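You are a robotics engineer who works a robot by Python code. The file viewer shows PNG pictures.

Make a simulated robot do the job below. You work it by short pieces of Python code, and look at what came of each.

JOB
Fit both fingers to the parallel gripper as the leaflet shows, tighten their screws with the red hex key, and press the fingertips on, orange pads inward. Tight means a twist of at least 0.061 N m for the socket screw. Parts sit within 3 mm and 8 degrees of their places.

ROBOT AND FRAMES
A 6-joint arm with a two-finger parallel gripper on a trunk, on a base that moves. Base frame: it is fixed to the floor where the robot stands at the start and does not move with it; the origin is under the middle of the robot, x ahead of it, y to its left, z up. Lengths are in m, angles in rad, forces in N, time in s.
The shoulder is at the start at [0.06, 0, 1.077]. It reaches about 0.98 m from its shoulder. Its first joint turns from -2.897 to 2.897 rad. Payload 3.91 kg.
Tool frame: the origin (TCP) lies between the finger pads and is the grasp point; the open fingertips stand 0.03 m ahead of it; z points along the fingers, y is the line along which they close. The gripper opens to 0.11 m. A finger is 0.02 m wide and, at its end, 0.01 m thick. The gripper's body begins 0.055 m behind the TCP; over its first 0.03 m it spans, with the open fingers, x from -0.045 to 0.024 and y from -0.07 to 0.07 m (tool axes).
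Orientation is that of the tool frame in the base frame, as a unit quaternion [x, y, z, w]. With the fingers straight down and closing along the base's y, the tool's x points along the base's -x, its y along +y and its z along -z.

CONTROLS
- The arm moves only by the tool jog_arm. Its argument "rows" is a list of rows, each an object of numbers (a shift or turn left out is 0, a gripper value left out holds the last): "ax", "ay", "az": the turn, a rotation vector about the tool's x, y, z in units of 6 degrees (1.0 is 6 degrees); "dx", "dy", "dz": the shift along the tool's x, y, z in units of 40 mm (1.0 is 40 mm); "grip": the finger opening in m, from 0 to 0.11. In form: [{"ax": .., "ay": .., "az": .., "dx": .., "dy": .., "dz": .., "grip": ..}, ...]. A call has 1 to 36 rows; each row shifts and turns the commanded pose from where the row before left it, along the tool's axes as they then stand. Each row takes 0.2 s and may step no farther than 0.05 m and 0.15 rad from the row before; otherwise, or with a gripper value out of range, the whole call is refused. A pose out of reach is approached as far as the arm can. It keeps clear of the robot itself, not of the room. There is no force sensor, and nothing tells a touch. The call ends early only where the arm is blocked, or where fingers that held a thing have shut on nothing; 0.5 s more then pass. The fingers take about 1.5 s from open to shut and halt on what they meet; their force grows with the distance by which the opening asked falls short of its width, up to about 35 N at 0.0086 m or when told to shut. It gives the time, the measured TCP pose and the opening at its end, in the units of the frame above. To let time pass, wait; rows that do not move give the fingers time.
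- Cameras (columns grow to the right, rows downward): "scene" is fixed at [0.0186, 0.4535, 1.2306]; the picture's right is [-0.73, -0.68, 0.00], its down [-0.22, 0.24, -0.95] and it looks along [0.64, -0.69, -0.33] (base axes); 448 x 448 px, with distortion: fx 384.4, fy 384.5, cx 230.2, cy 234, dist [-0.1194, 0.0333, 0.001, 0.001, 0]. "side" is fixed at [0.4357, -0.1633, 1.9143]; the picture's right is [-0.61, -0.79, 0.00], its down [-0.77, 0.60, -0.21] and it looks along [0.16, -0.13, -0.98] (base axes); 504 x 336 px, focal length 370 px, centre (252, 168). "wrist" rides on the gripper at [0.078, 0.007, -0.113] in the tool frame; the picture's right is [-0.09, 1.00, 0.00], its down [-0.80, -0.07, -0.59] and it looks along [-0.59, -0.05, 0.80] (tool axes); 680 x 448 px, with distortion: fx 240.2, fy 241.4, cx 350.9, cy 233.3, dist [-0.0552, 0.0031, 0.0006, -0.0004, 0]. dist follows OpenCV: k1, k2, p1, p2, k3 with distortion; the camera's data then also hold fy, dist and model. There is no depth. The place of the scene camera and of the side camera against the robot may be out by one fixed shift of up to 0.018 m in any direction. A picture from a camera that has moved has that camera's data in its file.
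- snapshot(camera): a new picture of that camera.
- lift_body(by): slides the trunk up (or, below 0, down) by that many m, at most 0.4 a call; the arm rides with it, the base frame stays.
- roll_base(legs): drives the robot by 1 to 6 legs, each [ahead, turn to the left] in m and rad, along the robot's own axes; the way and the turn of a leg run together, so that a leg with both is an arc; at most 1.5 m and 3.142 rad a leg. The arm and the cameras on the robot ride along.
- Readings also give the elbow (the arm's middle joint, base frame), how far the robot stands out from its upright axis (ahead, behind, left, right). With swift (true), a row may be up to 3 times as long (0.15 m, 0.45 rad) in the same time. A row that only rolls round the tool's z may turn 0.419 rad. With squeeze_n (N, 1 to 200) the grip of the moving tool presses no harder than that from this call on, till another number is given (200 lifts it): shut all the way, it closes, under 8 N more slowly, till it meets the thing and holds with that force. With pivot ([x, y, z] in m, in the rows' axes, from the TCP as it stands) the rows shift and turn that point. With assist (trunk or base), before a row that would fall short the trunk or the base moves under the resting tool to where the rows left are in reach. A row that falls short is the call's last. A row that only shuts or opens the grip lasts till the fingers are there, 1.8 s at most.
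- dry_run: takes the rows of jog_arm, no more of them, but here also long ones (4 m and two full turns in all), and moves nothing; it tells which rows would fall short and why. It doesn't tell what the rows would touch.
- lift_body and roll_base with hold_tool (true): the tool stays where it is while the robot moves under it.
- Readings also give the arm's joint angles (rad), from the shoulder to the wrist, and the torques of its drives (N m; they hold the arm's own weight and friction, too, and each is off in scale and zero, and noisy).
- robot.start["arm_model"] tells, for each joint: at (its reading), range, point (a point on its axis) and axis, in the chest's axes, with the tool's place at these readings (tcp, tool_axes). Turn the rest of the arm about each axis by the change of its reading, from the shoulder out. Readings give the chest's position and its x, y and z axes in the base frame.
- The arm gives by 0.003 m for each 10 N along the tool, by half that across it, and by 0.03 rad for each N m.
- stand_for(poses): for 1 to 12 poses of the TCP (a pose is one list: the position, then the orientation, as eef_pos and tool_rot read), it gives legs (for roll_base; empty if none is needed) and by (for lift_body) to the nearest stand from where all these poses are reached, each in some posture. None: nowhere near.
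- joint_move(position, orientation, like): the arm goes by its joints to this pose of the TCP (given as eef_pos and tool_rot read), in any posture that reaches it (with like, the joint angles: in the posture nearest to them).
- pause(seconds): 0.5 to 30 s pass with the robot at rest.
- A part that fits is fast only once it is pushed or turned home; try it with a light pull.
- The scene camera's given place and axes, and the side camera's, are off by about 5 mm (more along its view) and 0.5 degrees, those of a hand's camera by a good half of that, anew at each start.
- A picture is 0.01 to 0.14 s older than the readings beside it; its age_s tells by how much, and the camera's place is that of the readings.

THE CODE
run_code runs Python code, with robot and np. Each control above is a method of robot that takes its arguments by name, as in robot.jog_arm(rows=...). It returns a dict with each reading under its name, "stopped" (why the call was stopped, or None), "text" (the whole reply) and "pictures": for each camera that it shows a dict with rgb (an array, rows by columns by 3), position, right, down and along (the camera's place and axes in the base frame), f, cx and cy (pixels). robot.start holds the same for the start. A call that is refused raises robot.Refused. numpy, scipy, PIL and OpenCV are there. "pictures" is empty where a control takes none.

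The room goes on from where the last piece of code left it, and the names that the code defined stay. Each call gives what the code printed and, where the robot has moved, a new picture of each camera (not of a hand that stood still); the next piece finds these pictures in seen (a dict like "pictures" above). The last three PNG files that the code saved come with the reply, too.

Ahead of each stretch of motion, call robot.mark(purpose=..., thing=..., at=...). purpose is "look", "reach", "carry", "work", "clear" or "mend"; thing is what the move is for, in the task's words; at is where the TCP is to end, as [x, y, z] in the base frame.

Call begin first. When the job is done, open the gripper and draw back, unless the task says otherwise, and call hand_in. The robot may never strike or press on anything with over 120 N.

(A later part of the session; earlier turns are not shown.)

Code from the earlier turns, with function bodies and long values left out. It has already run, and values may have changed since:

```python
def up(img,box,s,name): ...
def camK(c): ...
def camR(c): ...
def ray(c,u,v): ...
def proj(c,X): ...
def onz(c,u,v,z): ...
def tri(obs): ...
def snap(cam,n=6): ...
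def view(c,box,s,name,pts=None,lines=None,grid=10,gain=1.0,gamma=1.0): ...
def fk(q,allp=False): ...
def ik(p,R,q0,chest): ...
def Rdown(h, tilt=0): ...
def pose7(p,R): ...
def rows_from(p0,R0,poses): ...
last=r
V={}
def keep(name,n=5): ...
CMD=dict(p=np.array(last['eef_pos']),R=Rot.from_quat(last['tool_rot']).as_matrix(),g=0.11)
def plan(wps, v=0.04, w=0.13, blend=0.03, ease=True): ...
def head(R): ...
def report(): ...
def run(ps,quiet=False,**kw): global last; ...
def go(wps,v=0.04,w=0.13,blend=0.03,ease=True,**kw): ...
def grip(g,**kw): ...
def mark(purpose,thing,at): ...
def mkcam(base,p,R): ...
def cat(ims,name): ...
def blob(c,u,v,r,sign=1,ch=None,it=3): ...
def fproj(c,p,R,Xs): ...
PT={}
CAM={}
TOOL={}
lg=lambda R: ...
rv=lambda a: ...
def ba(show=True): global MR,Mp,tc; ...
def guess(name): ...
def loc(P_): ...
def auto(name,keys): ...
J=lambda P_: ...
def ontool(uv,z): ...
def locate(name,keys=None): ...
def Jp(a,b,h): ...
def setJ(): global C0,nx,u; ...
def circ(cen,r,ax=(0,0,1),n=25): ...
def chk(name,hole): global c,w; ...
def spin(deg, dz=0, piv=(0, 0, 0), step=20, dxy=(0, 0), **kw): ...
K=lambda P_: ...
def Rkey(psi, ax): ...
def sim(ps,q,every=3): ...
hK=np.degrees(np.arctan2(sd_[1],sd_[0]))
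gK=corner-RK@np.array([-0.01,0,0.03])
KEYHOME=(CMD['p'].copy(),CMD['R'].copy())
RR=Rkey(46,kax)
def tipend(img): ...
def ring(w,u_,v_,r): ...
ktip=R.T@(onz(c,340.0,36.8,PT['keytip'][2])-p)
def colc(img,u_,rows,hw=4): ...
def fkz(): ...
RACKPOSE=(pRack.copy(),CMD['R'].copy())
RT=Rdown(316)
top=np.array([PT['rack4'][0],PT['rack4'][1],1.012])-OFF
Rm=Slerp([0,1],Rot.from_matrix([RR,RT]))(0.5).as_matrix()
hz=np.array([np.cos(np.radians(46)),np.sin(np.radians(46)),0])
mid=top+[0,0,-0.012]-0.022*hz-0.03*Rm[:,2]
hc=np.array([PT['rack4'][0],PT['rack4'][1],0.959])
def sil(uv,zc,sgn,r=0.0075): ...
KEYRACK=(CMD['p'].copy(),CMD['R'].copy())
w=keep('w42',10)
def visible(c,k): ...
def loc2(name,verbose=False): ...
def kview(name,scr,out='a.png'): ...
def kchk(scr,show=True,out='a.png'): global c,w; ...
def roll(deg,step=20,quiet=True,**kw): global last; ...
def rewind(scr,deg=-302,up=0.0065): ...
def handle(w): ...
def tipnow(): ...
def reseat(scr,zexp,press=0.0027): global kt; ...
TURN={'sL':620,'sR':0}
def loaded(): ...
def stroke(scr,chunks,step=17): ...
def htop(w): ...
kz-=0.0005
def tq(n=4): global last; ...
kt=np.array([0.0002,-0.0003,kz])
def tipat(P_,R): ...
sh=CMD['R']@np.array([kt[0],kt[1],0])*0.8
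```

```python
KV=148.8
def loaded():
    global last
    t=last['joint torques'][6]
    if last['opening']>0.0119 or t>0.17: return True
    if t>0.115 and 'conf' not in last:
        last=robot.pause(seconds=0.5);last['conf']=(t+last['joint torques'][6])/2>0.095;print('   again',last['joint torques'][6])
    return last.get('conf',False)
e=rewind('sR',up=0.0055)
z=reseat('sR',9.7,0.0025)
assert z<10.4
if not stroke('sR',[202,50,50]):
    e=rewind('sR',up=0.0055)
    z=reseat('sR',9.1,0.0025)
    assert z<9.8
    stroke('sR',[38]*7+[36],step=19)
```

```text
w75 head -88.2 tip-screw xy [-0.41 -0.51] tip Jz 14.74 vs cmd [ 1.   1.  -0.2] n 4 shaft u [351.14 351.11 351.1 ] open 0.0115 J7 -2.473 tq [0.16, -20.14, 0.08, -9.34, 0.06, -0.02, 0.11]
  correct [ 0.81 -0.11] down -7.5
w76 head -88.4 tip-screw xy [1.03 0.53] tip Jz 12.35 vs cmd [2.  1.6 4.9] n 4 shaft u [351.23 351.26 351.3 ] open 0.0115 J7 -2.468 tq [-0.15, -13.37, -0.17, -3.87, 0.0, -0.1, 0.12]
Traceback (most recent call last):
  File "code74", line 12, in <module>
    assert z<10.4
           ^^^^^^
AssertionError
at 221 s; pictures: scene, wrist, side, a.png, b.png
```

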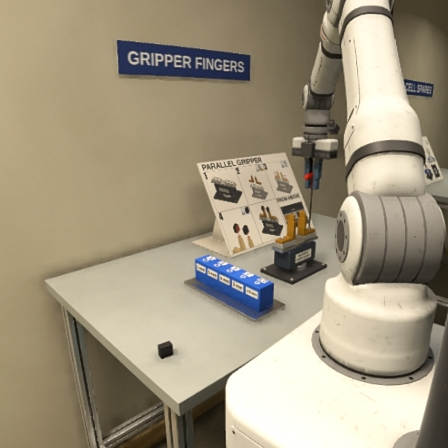

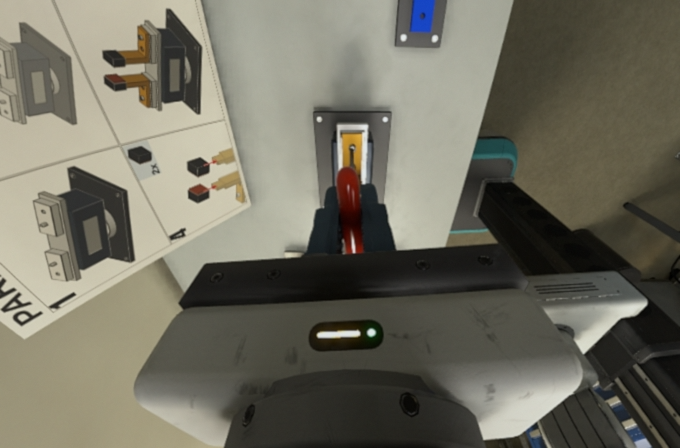

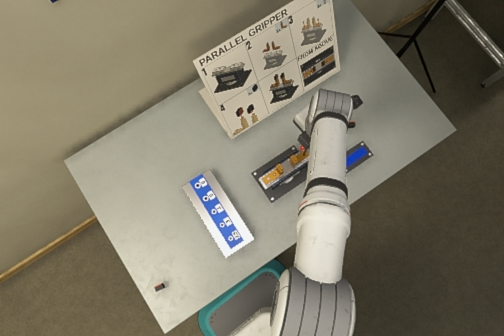

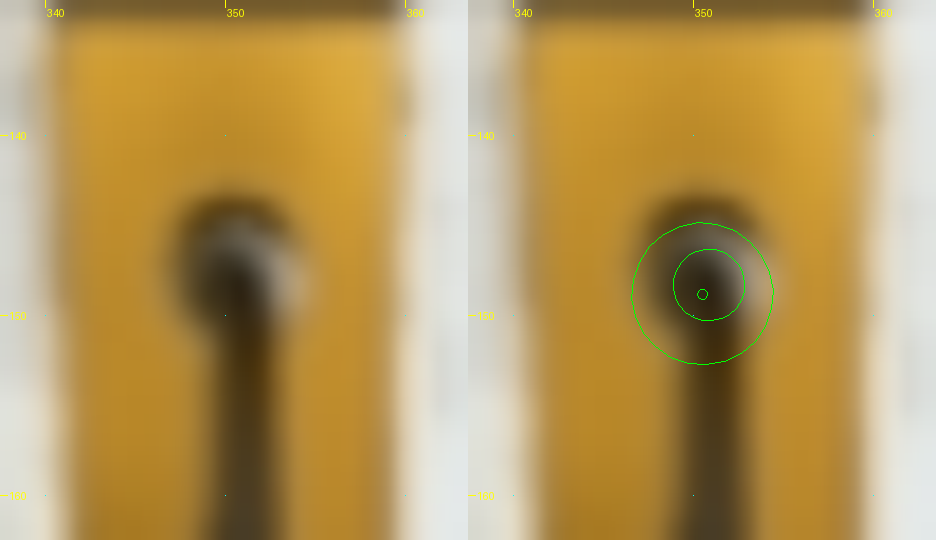

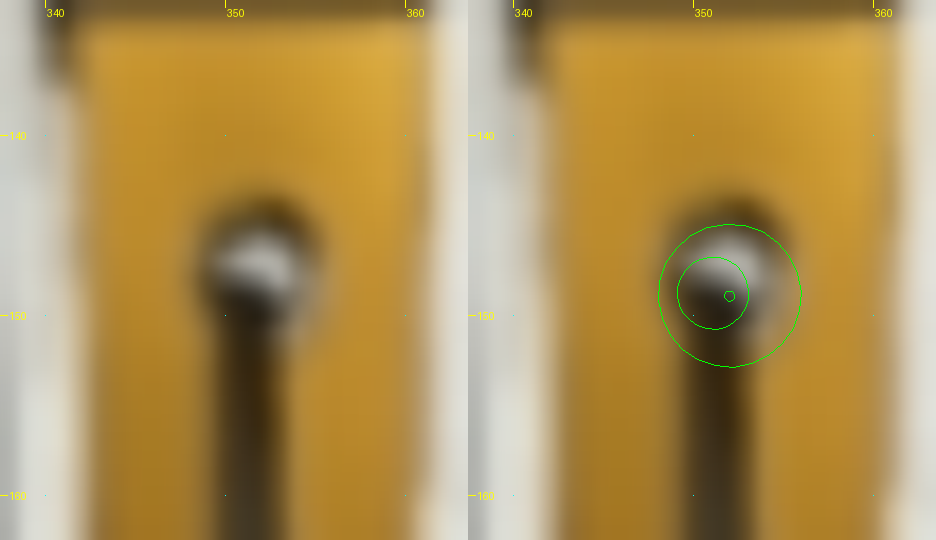

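```python
print(w['rgb'][143:153,347:357,0],htop(w),htop(V['w75']))
mark('mend','socket screw',PT['sR']+[0,0,kz-0.005])
p=CMD['p'].copy()
go([(p+[0,0,0.006],None,None),(p+[-0.0006,-0.0008,0.007],None,None)],v=0.003,blend=0,quiet=True)
e=kchk('sR');print(w['rgb'][143:153,347:357,0],htop(w))
```

```text
[[188 184 177 169 159 155 161 178 191 197]
 [187 177 161 140 124 107 105 138 176 192]
 [185 170 138 108  96  92  81 100 147 184]
 [183 164 123 104 120 137 120 101 132 177]
 [179 155 117 126 156 174 168 128 138 176]
 [177 147  99  90 102 127 161 142 152 178]
 [177 152  99  60  49  64 105 129 156 178]
 [178 160 117  67  44  43  84 136 158 177]
 [178 167 133  78  49  56 105 154 166 179]
 [176 168 137  82  52  59 107 158 174 183]] 166.6 166.32
w77 head -88.3 tip-screw xy [ 0.09 -0.01] tip Jz 13.46 vs cmd [ 1.7  1.9 -1. ] n 4 shaft u [351.11 351.27 351.27] open 0.0115 J7 -2.468 tq [0.41, -20.05, 0.21, -9.03, 0.13, 0.0, 0.03]
[[186 181 173 166 162 166 174 183 190 195]
 [183 170 144 128 127 132 141 169 187 193]
 [176 146 106 106 129 141 133 147 174 189]
 [167 129 104 123 155 178 172 157 163 182]
 [162 125 115 133 150 163 176 186 170 178]
 [162 130 110 105  95  99 142 195 182 178]
 [165 136 102  70  47  55 122 196 186 178]
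 [167 145 107  59  38  60 130 195 182 176]
 [171 154 117  65  43  68 129 179 177 178]
 [173 163 131  74  48  65 115 164 175 180]] 166.37
at 222 s; pictures: scene, wrist, side, a.png
```

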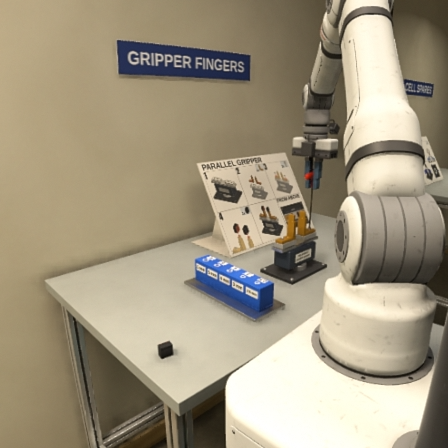

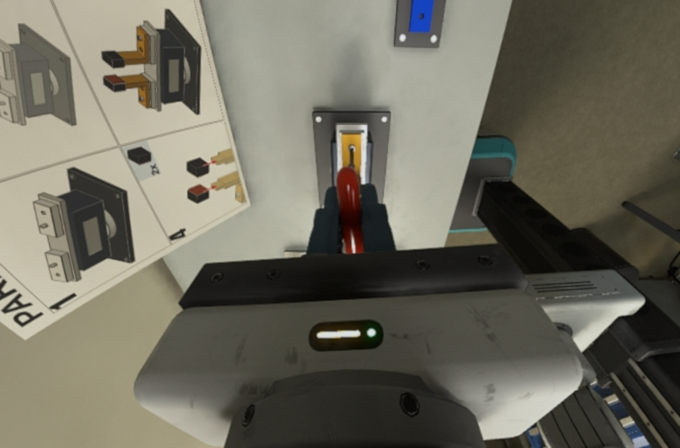

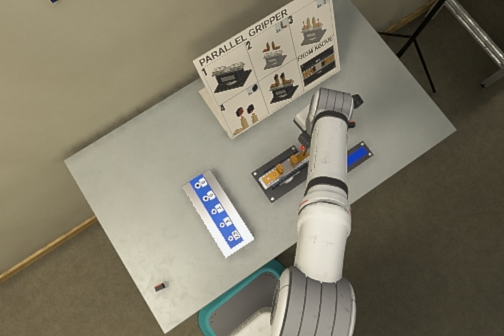

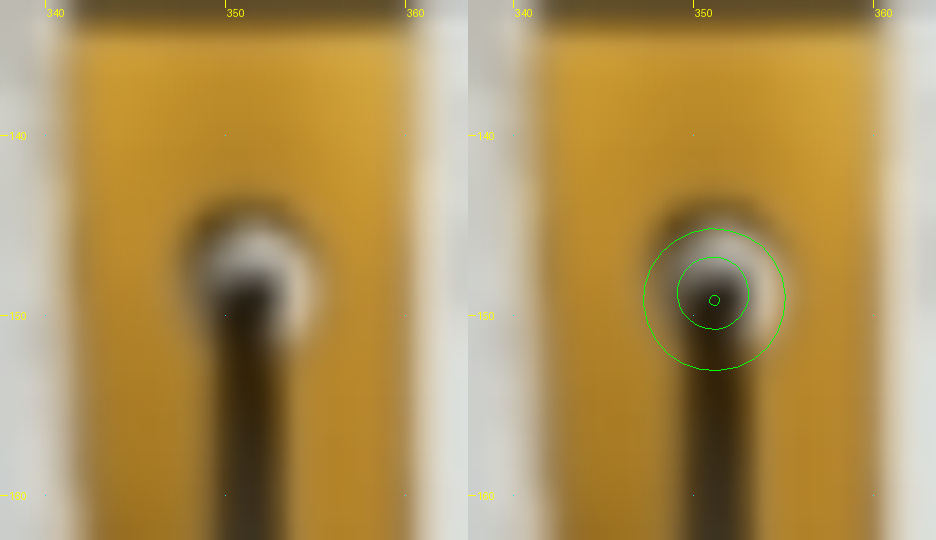

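```python
KV=149.3
z=reseat('sR',9.7,0.002)
assert z<10.4
mark('work','socket screw',PT['sR']+[0,0,kz-0.005])
stroke('sR',[202,50,50])
```

```text
correct [ 0.24 -0.66] down -5.8
w78 head -88.4 tip-screw xy [ 0.45 -0.12] tip Jz 9.54 vs cmd [2.  1.7 0.9] n 4 shaft u [351.14 351.28 351.35] open 0.0115 J7 -2.468 tq [0.28, -18.91, 0.37, -7.87, 0.14, -0.11, -0.05]
  turned 1126 open 0.0115 tq7 0.07 J7 1.059 t 226.2
  turned 1176 open 0.0115 tq7 0.07 J7 1.939 t 227.5
  turned 1226 open 0.0115 tq7 0.12 J7 2.808 t 228.7
   again 0.04
w79 head -30.4 tip-screw xy [-0.56 -0.78] tip Jz 9.03 vs cmd [1.1 1.7 0.4] n 9 shaft u [350.52 350.36 350.35] open 0.0115 J7 2.81 tq [-0.04, -18.47, 0.39, -7.55, 0.06, -0.11, 0.04]
handle 346.32
at 229 s; pictures: scene, wrist, side, b.png, a.png
```

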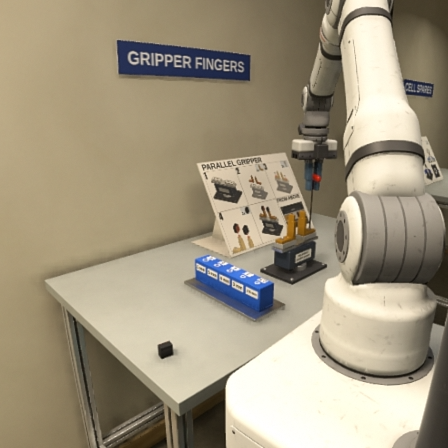

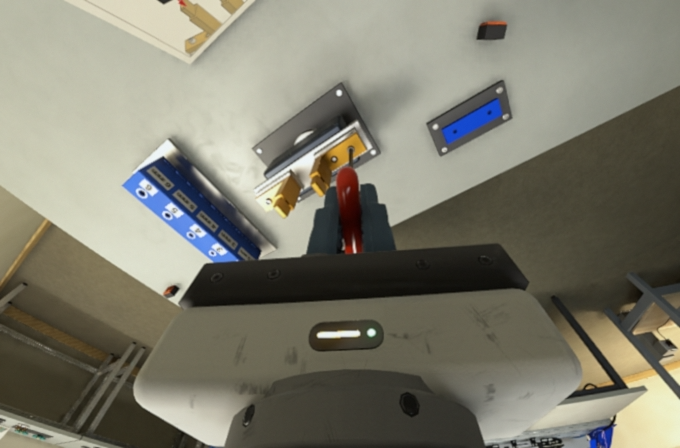

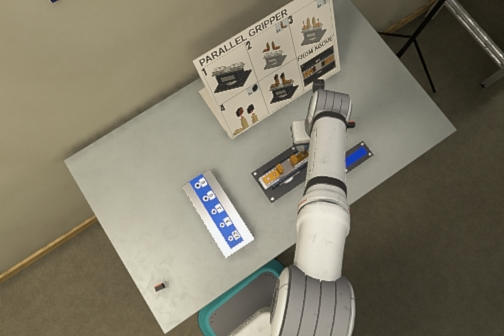

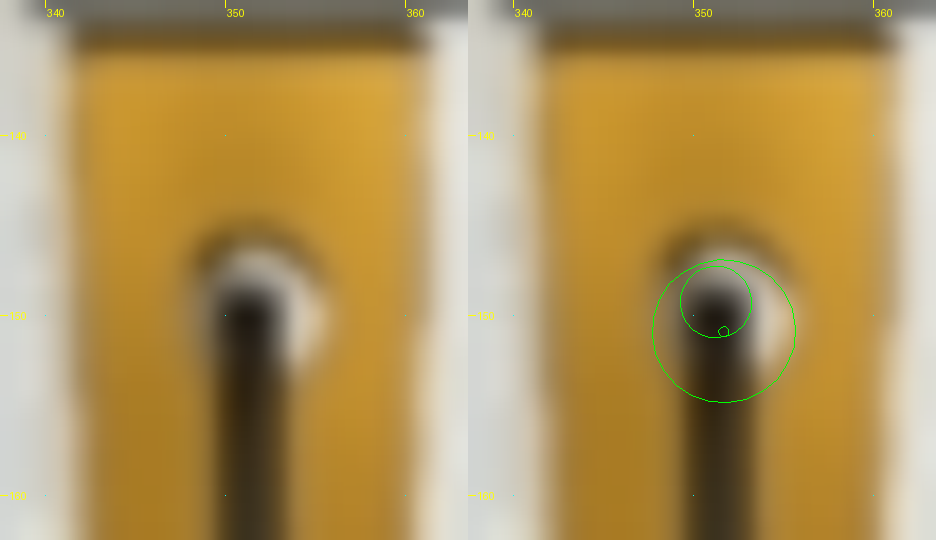

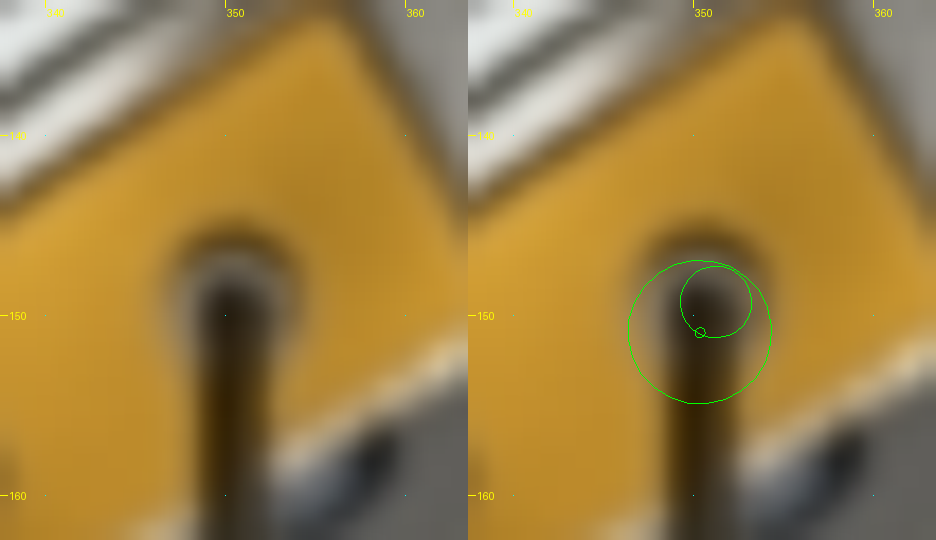

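```python
KV=149.2
e=rewind('sR',up=0.0052)
z=reseat('sR',8.9,0.002)
assert z<9.6
stroke('sR',[38]*7+[36],step=19)
```

```text
w80 head -88.0 tip-screw xy [-0.72 -0.56] tip Jz 12.71 vs cmd [ 0.8  1.3 -1.2] n 4 shaft u [350.47 350.66 350.78] open 0.0115 J7 -2.468 tq [0.15, -19.91, -0.08, -9.21, 0.1, 0.02, 0.06]
  correct [0.22 0.58] down -5.8
w81 head -88.3 tip-screw xy [ 0.61 -0.15] tip Jz 8.65 vs cmd [1.3 1.4 0.6] n 4 shaft u [350.38 351.12 351.18] open 0.0115 J7 -2.461 tq [0.0, -18.16, 0.27, -7.7, -0.01, -0.3, 0.05]
  turned 1264 open 0.0115 tq7 -0.01 J7 -1.806 t 235.7
  turned 1302 open 0.0115 tq7 0.1 J7 -1.14 t 236.6
  turned 1340 open 0.0115 tq7 0.05 J7 -0.487 t 237.6
  turned 1378 open 0.0115 tq7 0.07 J7 0.183 t 238.6
  turned 1416 open 0.0115 tq7 -0.01 J7 0.848 t 239.6
  turned 1454 open 0.0115 tq7 0.06 J7 1.51 t 240.5
  turned 1492 open 0.0115 tq7 0.07 J7 2.175 t 241.5
  turned 1528 open 0.0115 tq7 0.05 J7 2.805 t 242.5
w82 head -30.0 tip-screw xy [-0.26 -0.08] tip Jz 8.48 vs cmd [0.7 1.4 0.4] n 9 shaft u [350.37 350.43 350.43] open 0.0115 J7 2.805 tq [0.04, -18.98, 0.19, -7.67, 0.07, -0.07, 0.05]
handle 346.25
at 243 s; pictures: scene, wrist, side, b.png, a.png
```

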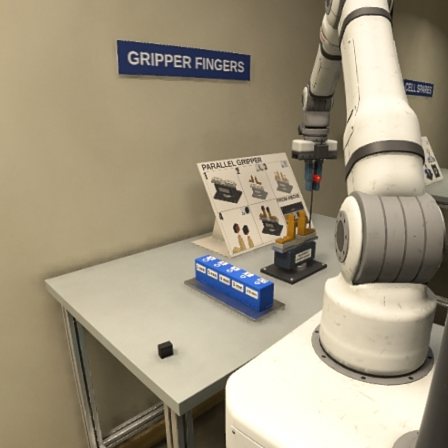

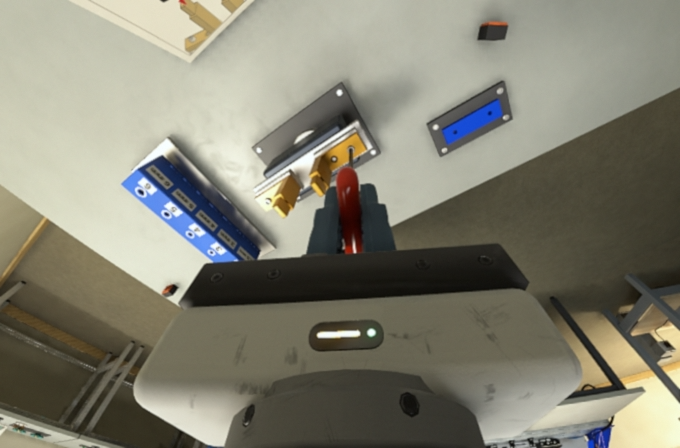

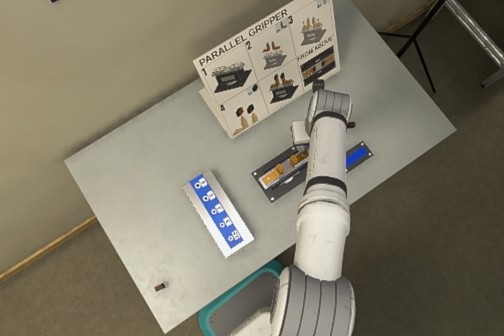

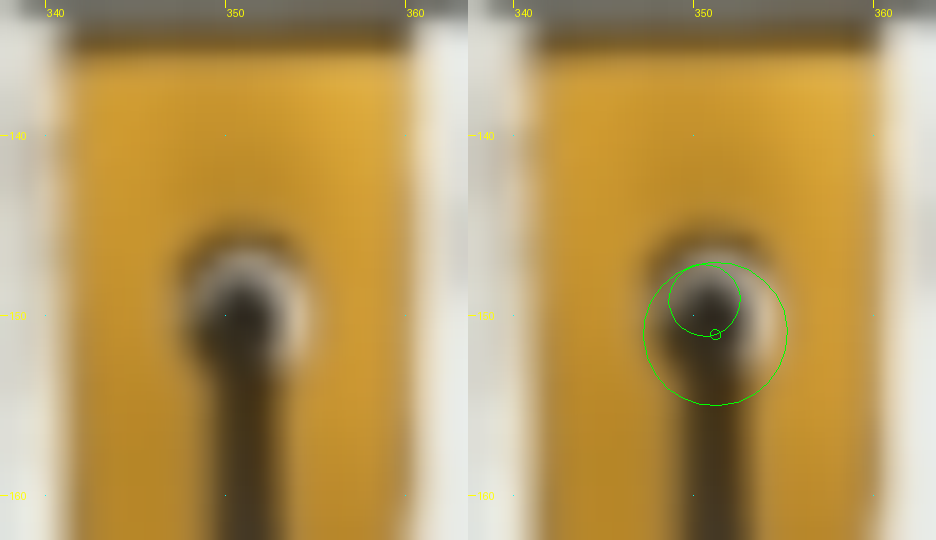

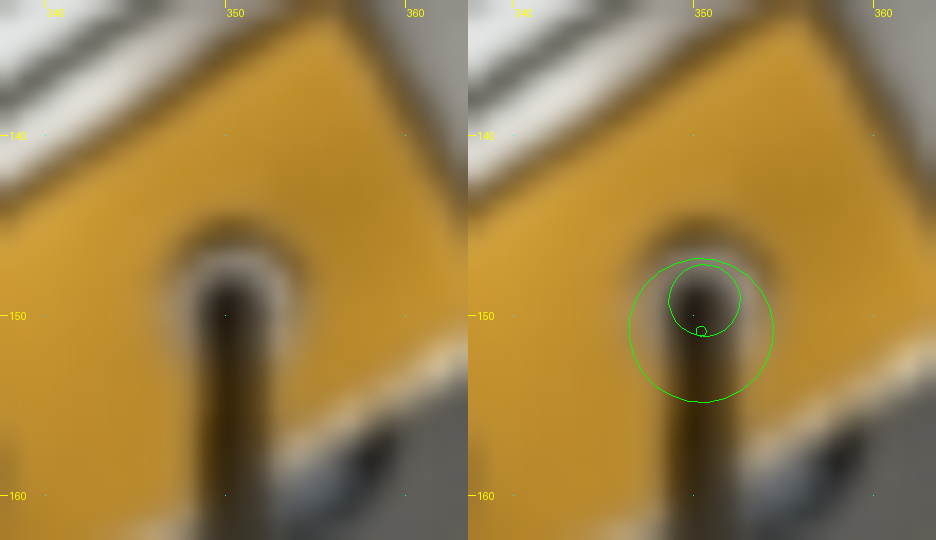

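```python
KV=149.0
e=rewind('sR',up=0.0052)
z=reseat('sR',8.2,0.0025)
assert z<9.0
if stroke('sR',[35,30,25,22,22,22,22,22,22,22,22],step=15): tq(2)
```

```text
w83 head -88.2 tip-screw xy [ 0.47 -0.84] tip Jz 12.91 vs cmd [ 1.2  0.7 -0.3] n 4 shaft u [350.26 350.55 350.63] open 0.0115 J7 -2.464 tq [0.42, -20.94, -0.02, -8.42, 0.12, -0.1, 0.13]
  correct [-0.37  0.94] down -7.2
w84 head -88.4 tip-screw xy [ 0.27 -0.08] tip Jz 7.78 vs cmd [1.2 0.9 1.7] n 4 shaft u [350.26 350.45 350.8 ] open 0.0115 J7 -2.461 tq [0.05, -16.19, -0.02, -6.72, -0.03, -0.3, 0.06]
  turned 1563 open 0.0115 tq7 -0.02 J7 -1.855 t 249.6
  turned 1593 open 0.0115 tq7 0.03 J7 -1.335 t 250.6
  turned 1618 open 0.0115 tq7 0.1 J7 -0.899 t 251.6
  turned 1640 open 0.0115 tq7 0.16 J7 -0.515 t 252.6
   again 0.1
w85 head 160.1 tip-screw xy [0.49 0.01] tip Jz 7.96 vs cmd [1.7 1.3 1.9] n 10 shaft u [349.38 349.87 350.67] open 0.0115 J7 -0.513 tq [0.04, -17.95, -0.08, -6.99, 0.02, 0.02, 0.1]
handle 346.9
tq7 [0.09, 0.09] mean 0.09 open 0.0115
at 254 s; pictures: scene, wrist, side, b.png, a.png
```

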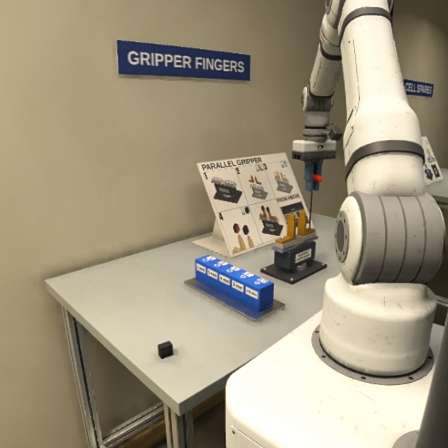

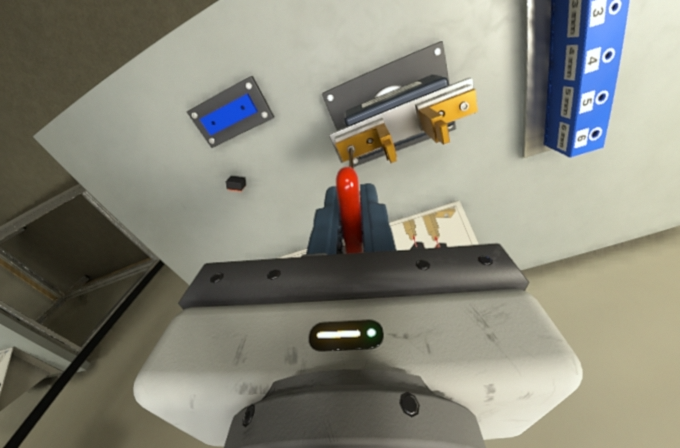

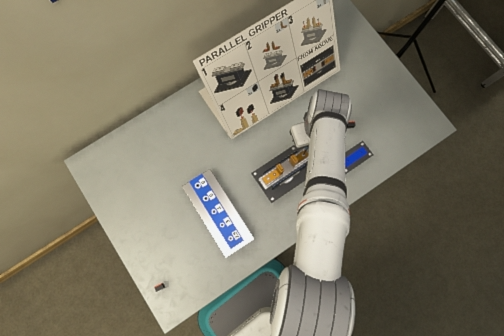

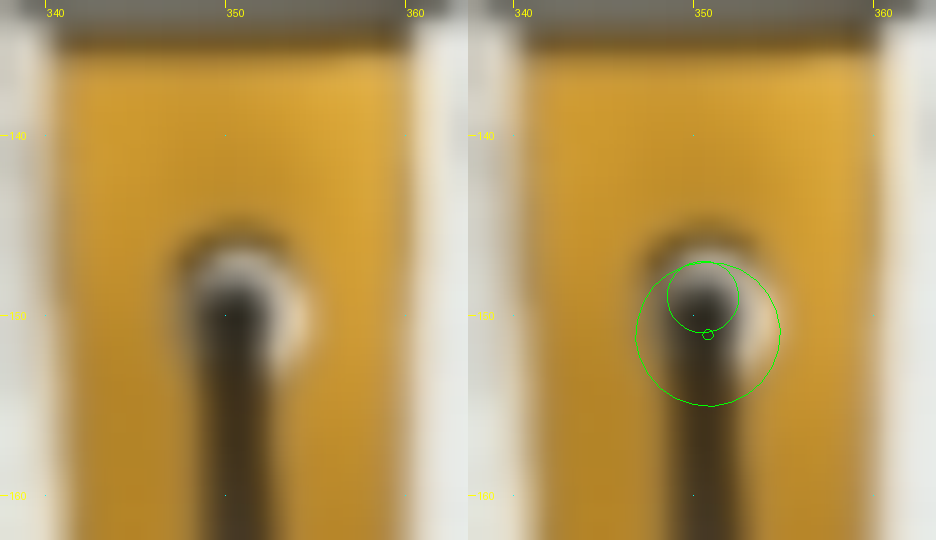

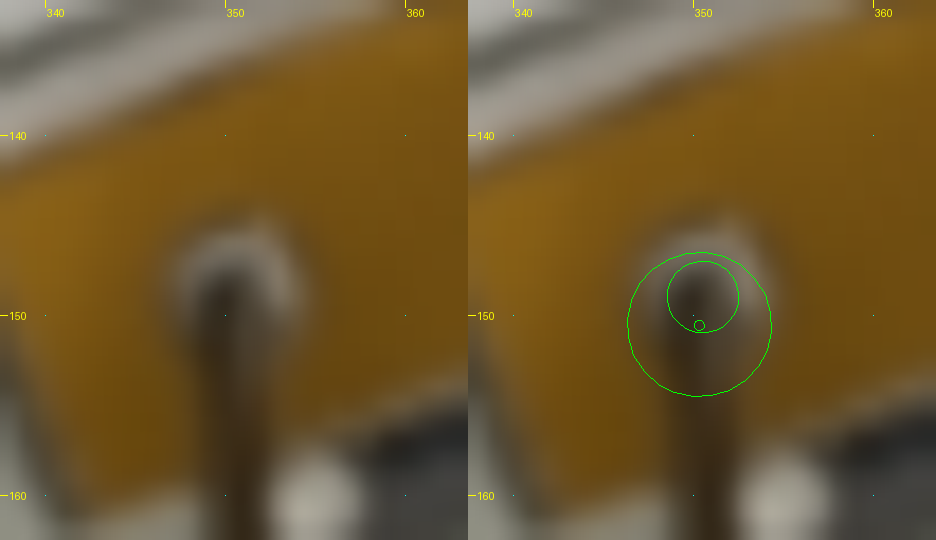

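```python
roll(13,6.5);TURN['sR']+=13;print(last['joint torques'][6],last['opening'],last['joint angles'][6]);tq(3);kchk('sR');print(handle(w),htop(w))
```

```text
0.12 0.0115 -0.284
tq7 [0.11, 0.16, 0.11] mean 0.127 open 0.0115
w86 head 147.0 tip-screw xy [ 0.6  -0.19] tip Jz 8.14 vs cmd [1.9 1.1 2.1] n 9 shaft u [350.37 350.66 350.97] open 0.0115 J7 -0.284 tq [-0.24, -17.77, 0.01, -7.4, 0.14, -0.23, 0.11]
346.38 167.62
at 257 s; pictures: scene, wrist, side, a.png
```

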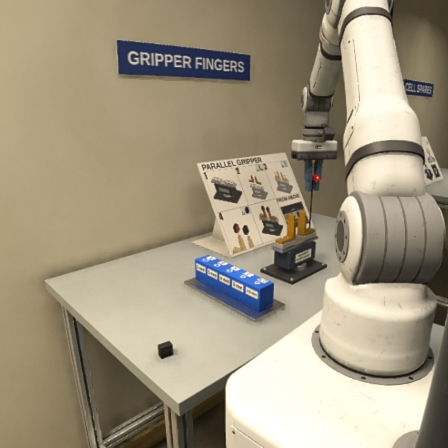

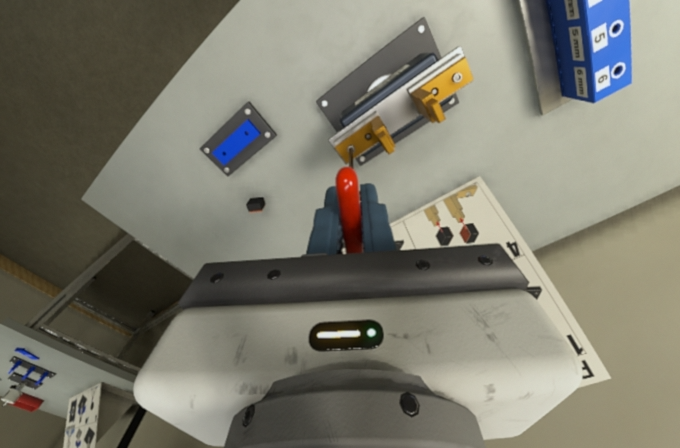

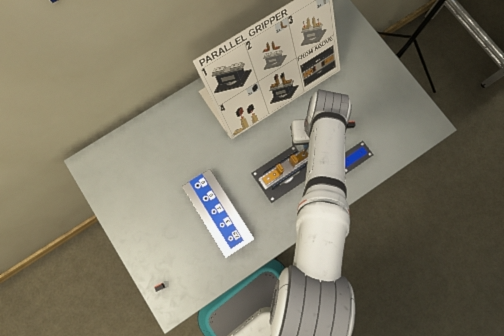

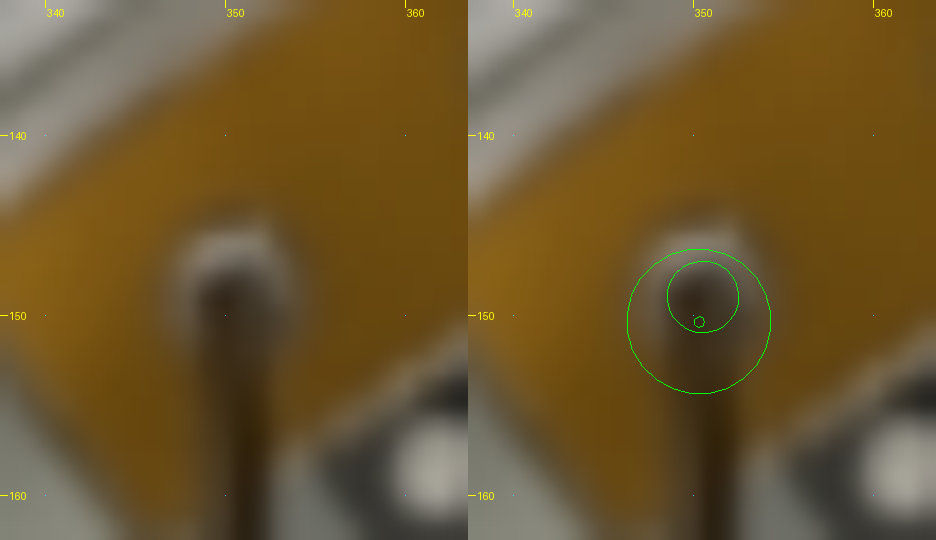

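```python
roll(9,4.5);TURN['sR']+=9;print(last['joint torques'][6],last['opening'],last['joint angles'][6]);tq(4);kchk('sR');print(handle(w),htop(w))
```

```text
0.2 0.0115 -0.14
tq7 [0.26, 0.23, 0.23, 0.24] mean 0.24 open 0.0115
w87 head 138.3 tip-screw xy [ 0.41 -0.5 ] tip Jz 8.08 vs cmd [1.7 0.8 2. ] n 8 shaft u [350.92 351.2  351.25] open 0.0115 J7 -0.133 tq [0.06, -17.42, -0.05, -7.1, 0.15, -0.18, 0.24]
346.05 167.35
at 260 s; pictures: scene, wrist, side, a.png
```

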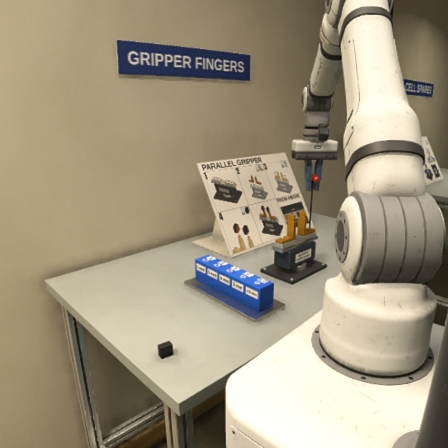

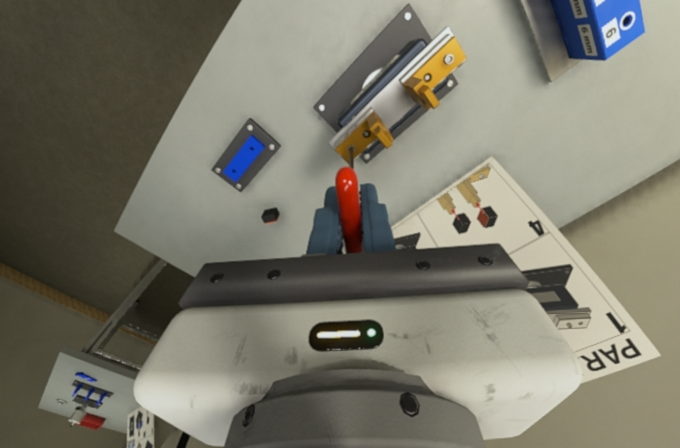

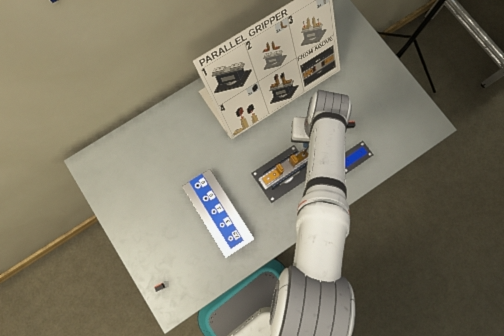

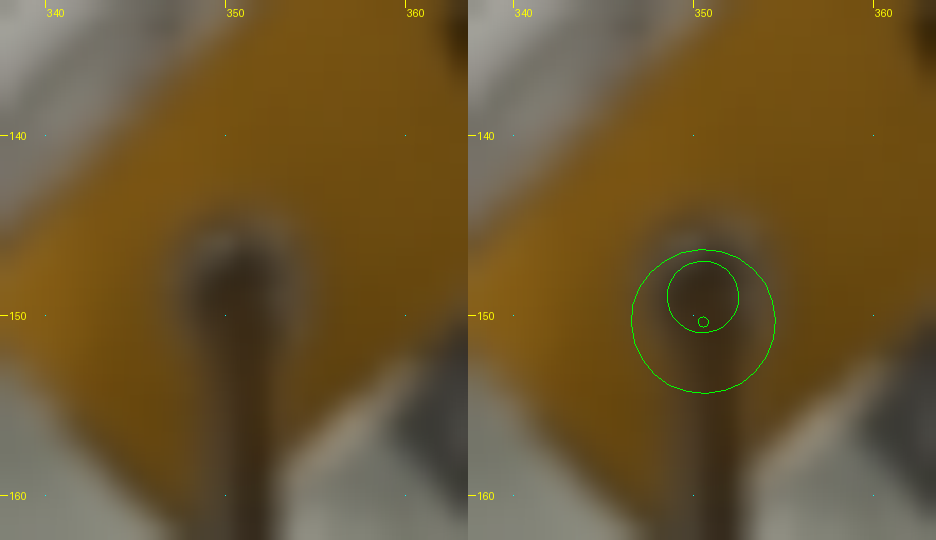

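```python
roll(-3,6)
go([(CMD['p']+[0,0,0.008],None,None)],v=0.004,quiet=True,squeeze_n=20)
kz=0.139;kt=np.array([0.0003,0.0002,kz]);OFF=np.array([.0020,.0013,-.0003])
mark('carry','red hex key',KEYRACK[0])
go([(tipat(Jp(6,-60,28),Rdown(145)),Rdown(145),None),(tipat(Jp(32,-38,32),Rdown(165)),Rdown(165),None),(tipat(Jp(34,70,32),Rdown(235)),Rdown(235),None),(tipat(PT['rack4']+[0,0,0.035],RT),RT,None),(tipat(PT['rack4']+[0,0,0.006],RT),None,None)],v=0.02,w=0.145,blend=0.015)
e=kchk('rack4');print(e)
```

```text
t 267.1 stop None pos [ 0.5799 -0.1362  1.009 ] err mm [ 1.5  1.8 -1.8] rot err deg [-0.04 -0.11 -0.05] open 0.0111
   q [0.328, 0.25, 0.0, 2.128, -0.002, 0.764, -2.702] tq [-0.25, -14.65, -0.1, -7.69, 0.03, -0.09, 0.05] chest [0.1242, 0.0002, 1.0768]
w88 head -43.9 tip-screw xy [0.21 0.81] tip Jz -26.35 vs cmd [ 2.2  2.1 -1.9] n 4 shaft u [350.84 350.48 350.32] open 0.0111 J7 -2.702 tq [-0.25, -14.65, -0.1, -7.69, 0.03, -0.09, 0.05]
[0.0002 0.0008 0.0044]
at 267 s; pictures: scene, wrist, side, a.png
```

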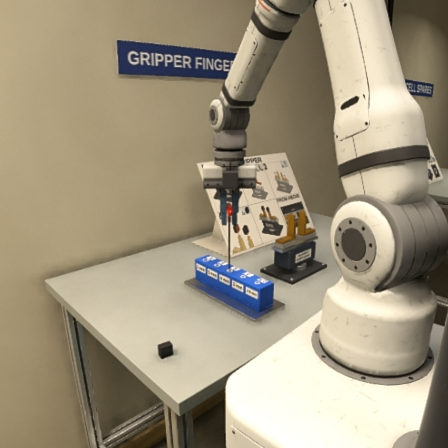

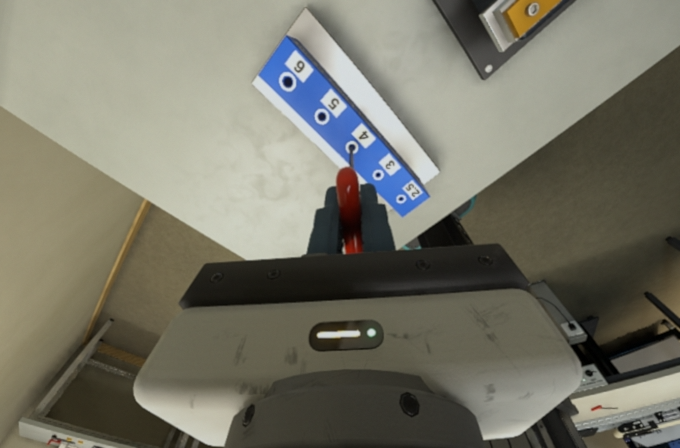

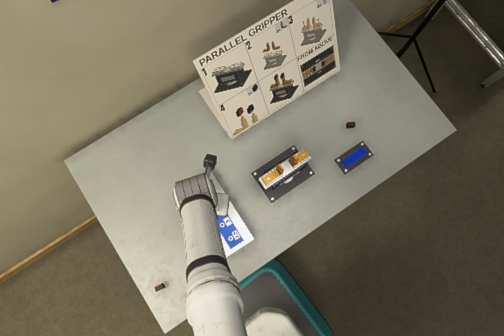

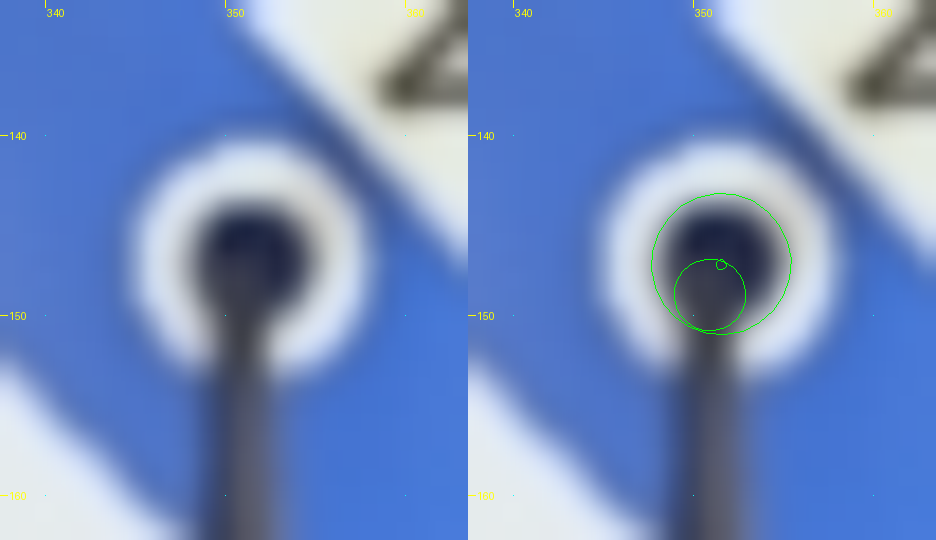

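```python
p=CMD['p']+[-0.0004,-0.0007,0]
go([(p+[0,0,-0.002],None,None),(p+[0,0,-0.0095],None,None)],v=0.003,quiet=True);print(fkz());assert fkz()[2]<0.001
p[2]=KEYRACK[0][2]-0.0012
go([(p,None,None)],v=0.01)
mark('clear','red hex key',top)
grip(0.03)
pre=RACKPOSE[0]-0.045*RR[:,2]
mark('reach','red hex key',RACKPOSE[0])
ps=plan([(top,RT,None),(mid,Rm,None),(pre,RR,0.026),(RACKPOSE[0]-0.018*RR[:,2],None,None)],v=0.02,w=0.09,blend=0.012)
print([round(min(np.hypot((p+OFF+R@np.array([x,y,z])-hc)@hz,(p+OFF+R@np.array([x,y,z])-hc)[2]) for x in(-.01,.01) for y in(-.025,-.015,.015,.025) for z in np.arange(-.03,.031,.005))*1e3) for p,R,g in ps])
run(ps)
w=keep('w89');c=guess('w89')
view(w,(280,60,420,250),5,'a.png',pts=proj(c,[PT['rack4'],hc,PT['rack4']+[0,0,.0594]]))
s=snap('scene');view(s,(200,205,280,290),9,'c.png',pts=proj(CAM['sc'],[PT['rack4'],hc]))
```

```text
[0.0025 0.0024 0.0002]
t 270.1 stop None pos [ 0.5794 -0.1378  0.953 ] err mm [ 1.4  0.9 -0.1] rot err deg [-0.04 -0.11 -0.05] open 0.0111
   q [0.332, 0.354, 0.0, 2.173, -0.002, 0.614, -2.705] tq [0.26, -15.69, 0.4, -6.43, 0.03, -0.1, 0.01] chest [0.1243, 0.0001, 1.0768]
t 270.9 stop None pos [ 0.5796 -0.1378  0.9529] err mm [ 1.6  0.9 -0.2] rot err deg [-0.04 -0.11 -0.05] open 0.0303
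   q [0.332, 0.356, 0.0, 2.171, -0.002, 0.613, -2.705] tq [0.17, -15.6, 0.44, -6.3, 0.04, 0.02, 0.01] chest [0.1243, 0.0001, 1.0768]
[15, 15, 17, 27, 28, 28, 29, 30, 32, 34, 36, 39, 41, 42, 39, 36, 33, 32, 31, 30, 29, 28, 29, 26, 14, 11]
t 276.7 stop None pos [ 0.5532 -0.162   0.9628] err mm [0.9 3.5 0.6] rot err deg [ 0.18 -0.11 -0.41] open 0.0272
   q [0.833, 0.463, 0.0, 2.316, 1.26, 0.997, -2.707] tq [0.24, -16.13, 0.04, -4.93, 0.33, 0.83, 0.06] chest [0.1242, 0.0001, 1.0768]
w89 pose [ 0.5537 -0.1632  0.9622] vs cmd [ 1.4  2.3 -0.1] [ 0.1  -0.05 -0.37] spread [[0.6, -1.1, -0.8], [-0.5, 1.2, 0.6], [-0.1, -0.1, 0.2]]
at 277 s; pictures: scene, wrist, side, a.png, c.png
```

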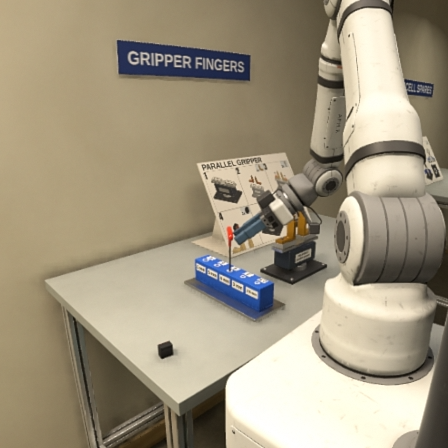

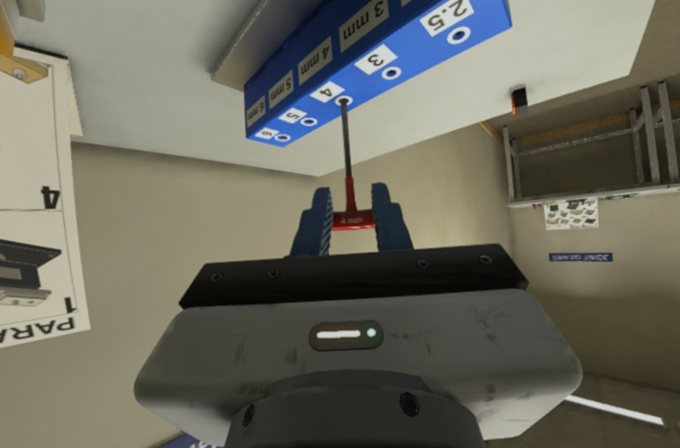

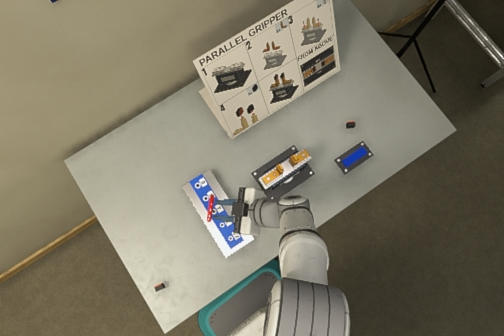

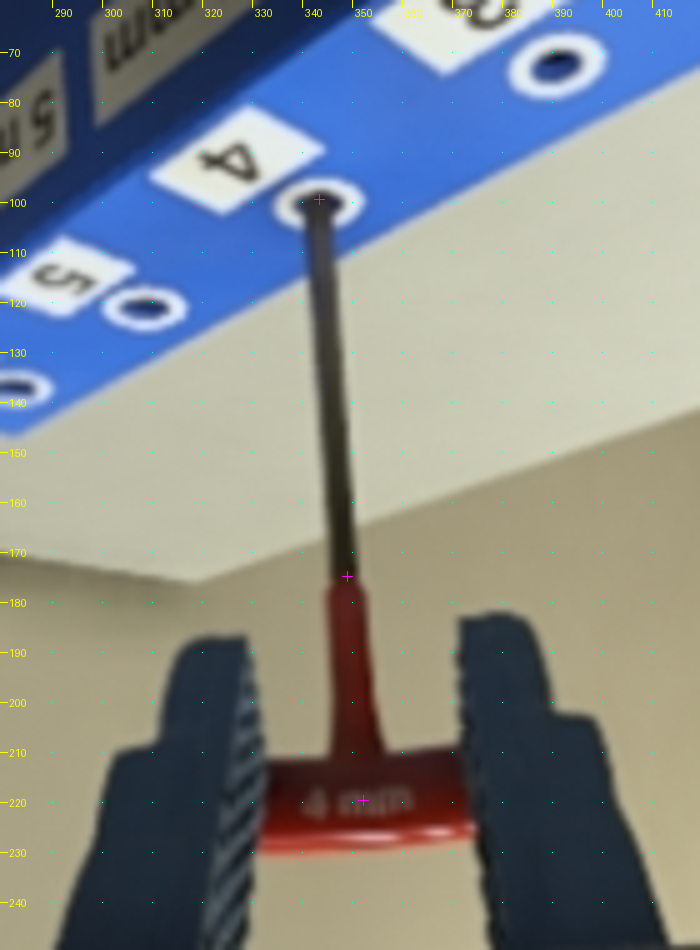

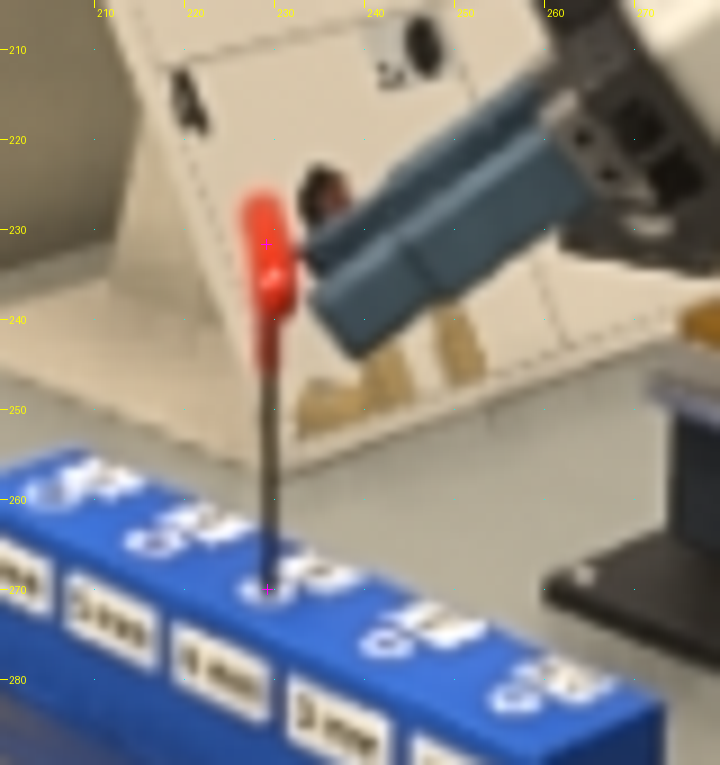

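```python
pg=RACKPOSE[0]-0.001*hz-0.0005*RR[:,1]
go([(pg,None,0.02)],v=0.008,quiet=True)
grip(0.0,squeeze_n=30);assert 0.004<last['opening']<0.008
w=keep('w90',3);c=guess('w90');p,R=TOOL['w90'];print('tip in tool',R.T@(PT['rack4']-[0,0,.052]-p),ktip)
mark('carry','red hex key',KEYHOME[0])
go([(pg+[0,0,0.062],None,None)],v=0.012,quiet=True)
w=keep('w91',3);view(w,(300,10,410,250),4,'a.png')
ps=plan([(pg+[0,0,0.088],None,None),(gK+[-0.05,-0.03,0.19],Rdown(hK+28,-5),None),(KEYHOME[0]+[0,0,0.055],KEYHOME[1],None),(KEYHOME[0]+[0,0,0.008],None,None)],v=0.03,w=0.09)
r=robot.dry_run(rows=rows_from(CMD['p'],CMD['R'],ps));print(r['text']);assert 'every row' in r['text'] and last['opening']>0.004
run(ps)
w=keep('w92');c=guess('w92')
cat([view(V['w35'],(290,10,420,250),4,'b.png'),view(w,(290,10,420,250),4,'b.png',pts=proj(c,[PT['keytip'],PT['neck']]))],'b.png')
s=snap('scene');view(s,(115,250,185,315),12,'c.png')
```

```text
t 278.9 stop None pos [ 0.5638 -0.1536  0.952 ] err mm [1.8 2.6 0.6] rot err deg [ 0.24  0.02 -0.34] open 0.0053
   q [0.796, 0.492, 0.0, 2.314, 1.309, 0.977, -2.731] tq [-0.1, -15.06, 0.12, -4.73, 0.28, 0.8, 0.05] chest [0.1242, 0.0001, 1.0768]
w90 pose [ 0.5643 -0.1541  0.952 ] vs cmd [2.3 2.1 0.6] [ 0.17 -0.   -0.33] spread [[0.4, -0.5, 0.4], [-0.5, 0.5, 0.0], [0.0, -0.0, -0.4]]
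tip in tool [0.0968 0.     0.1019] [0.0956 0.0004 0.1026]
every row is in reach
t 286.1 stop None pos [ 0.7722 -0.0277  0.8395] err mm [2.9 2.  0.7] rot err deg [ 0.03 -0.1   0.29] open 0.0053
   q [0.066, 1.178, 0.0, 1.023, 0.051, 1.548, 0.07] tq [0.06, -28.14, 0.14, -7.36, 0.1, 0.7, 0.14] chest [0.1244, 0.0001, 1.0768]
w92 pose [ 0.7724 -0.0282  0.8396] vs cmd [3.1 1.5 0.8] [ 0.09 -0.05  0.24] spread [[1.0, -0.2, 0.3], [-0.2, 0.5, -0.1], [-0.8, -0.3, -0.3]]
at 286 s; pictures: scene, wrist, side, a.png, b.png, c.png
```

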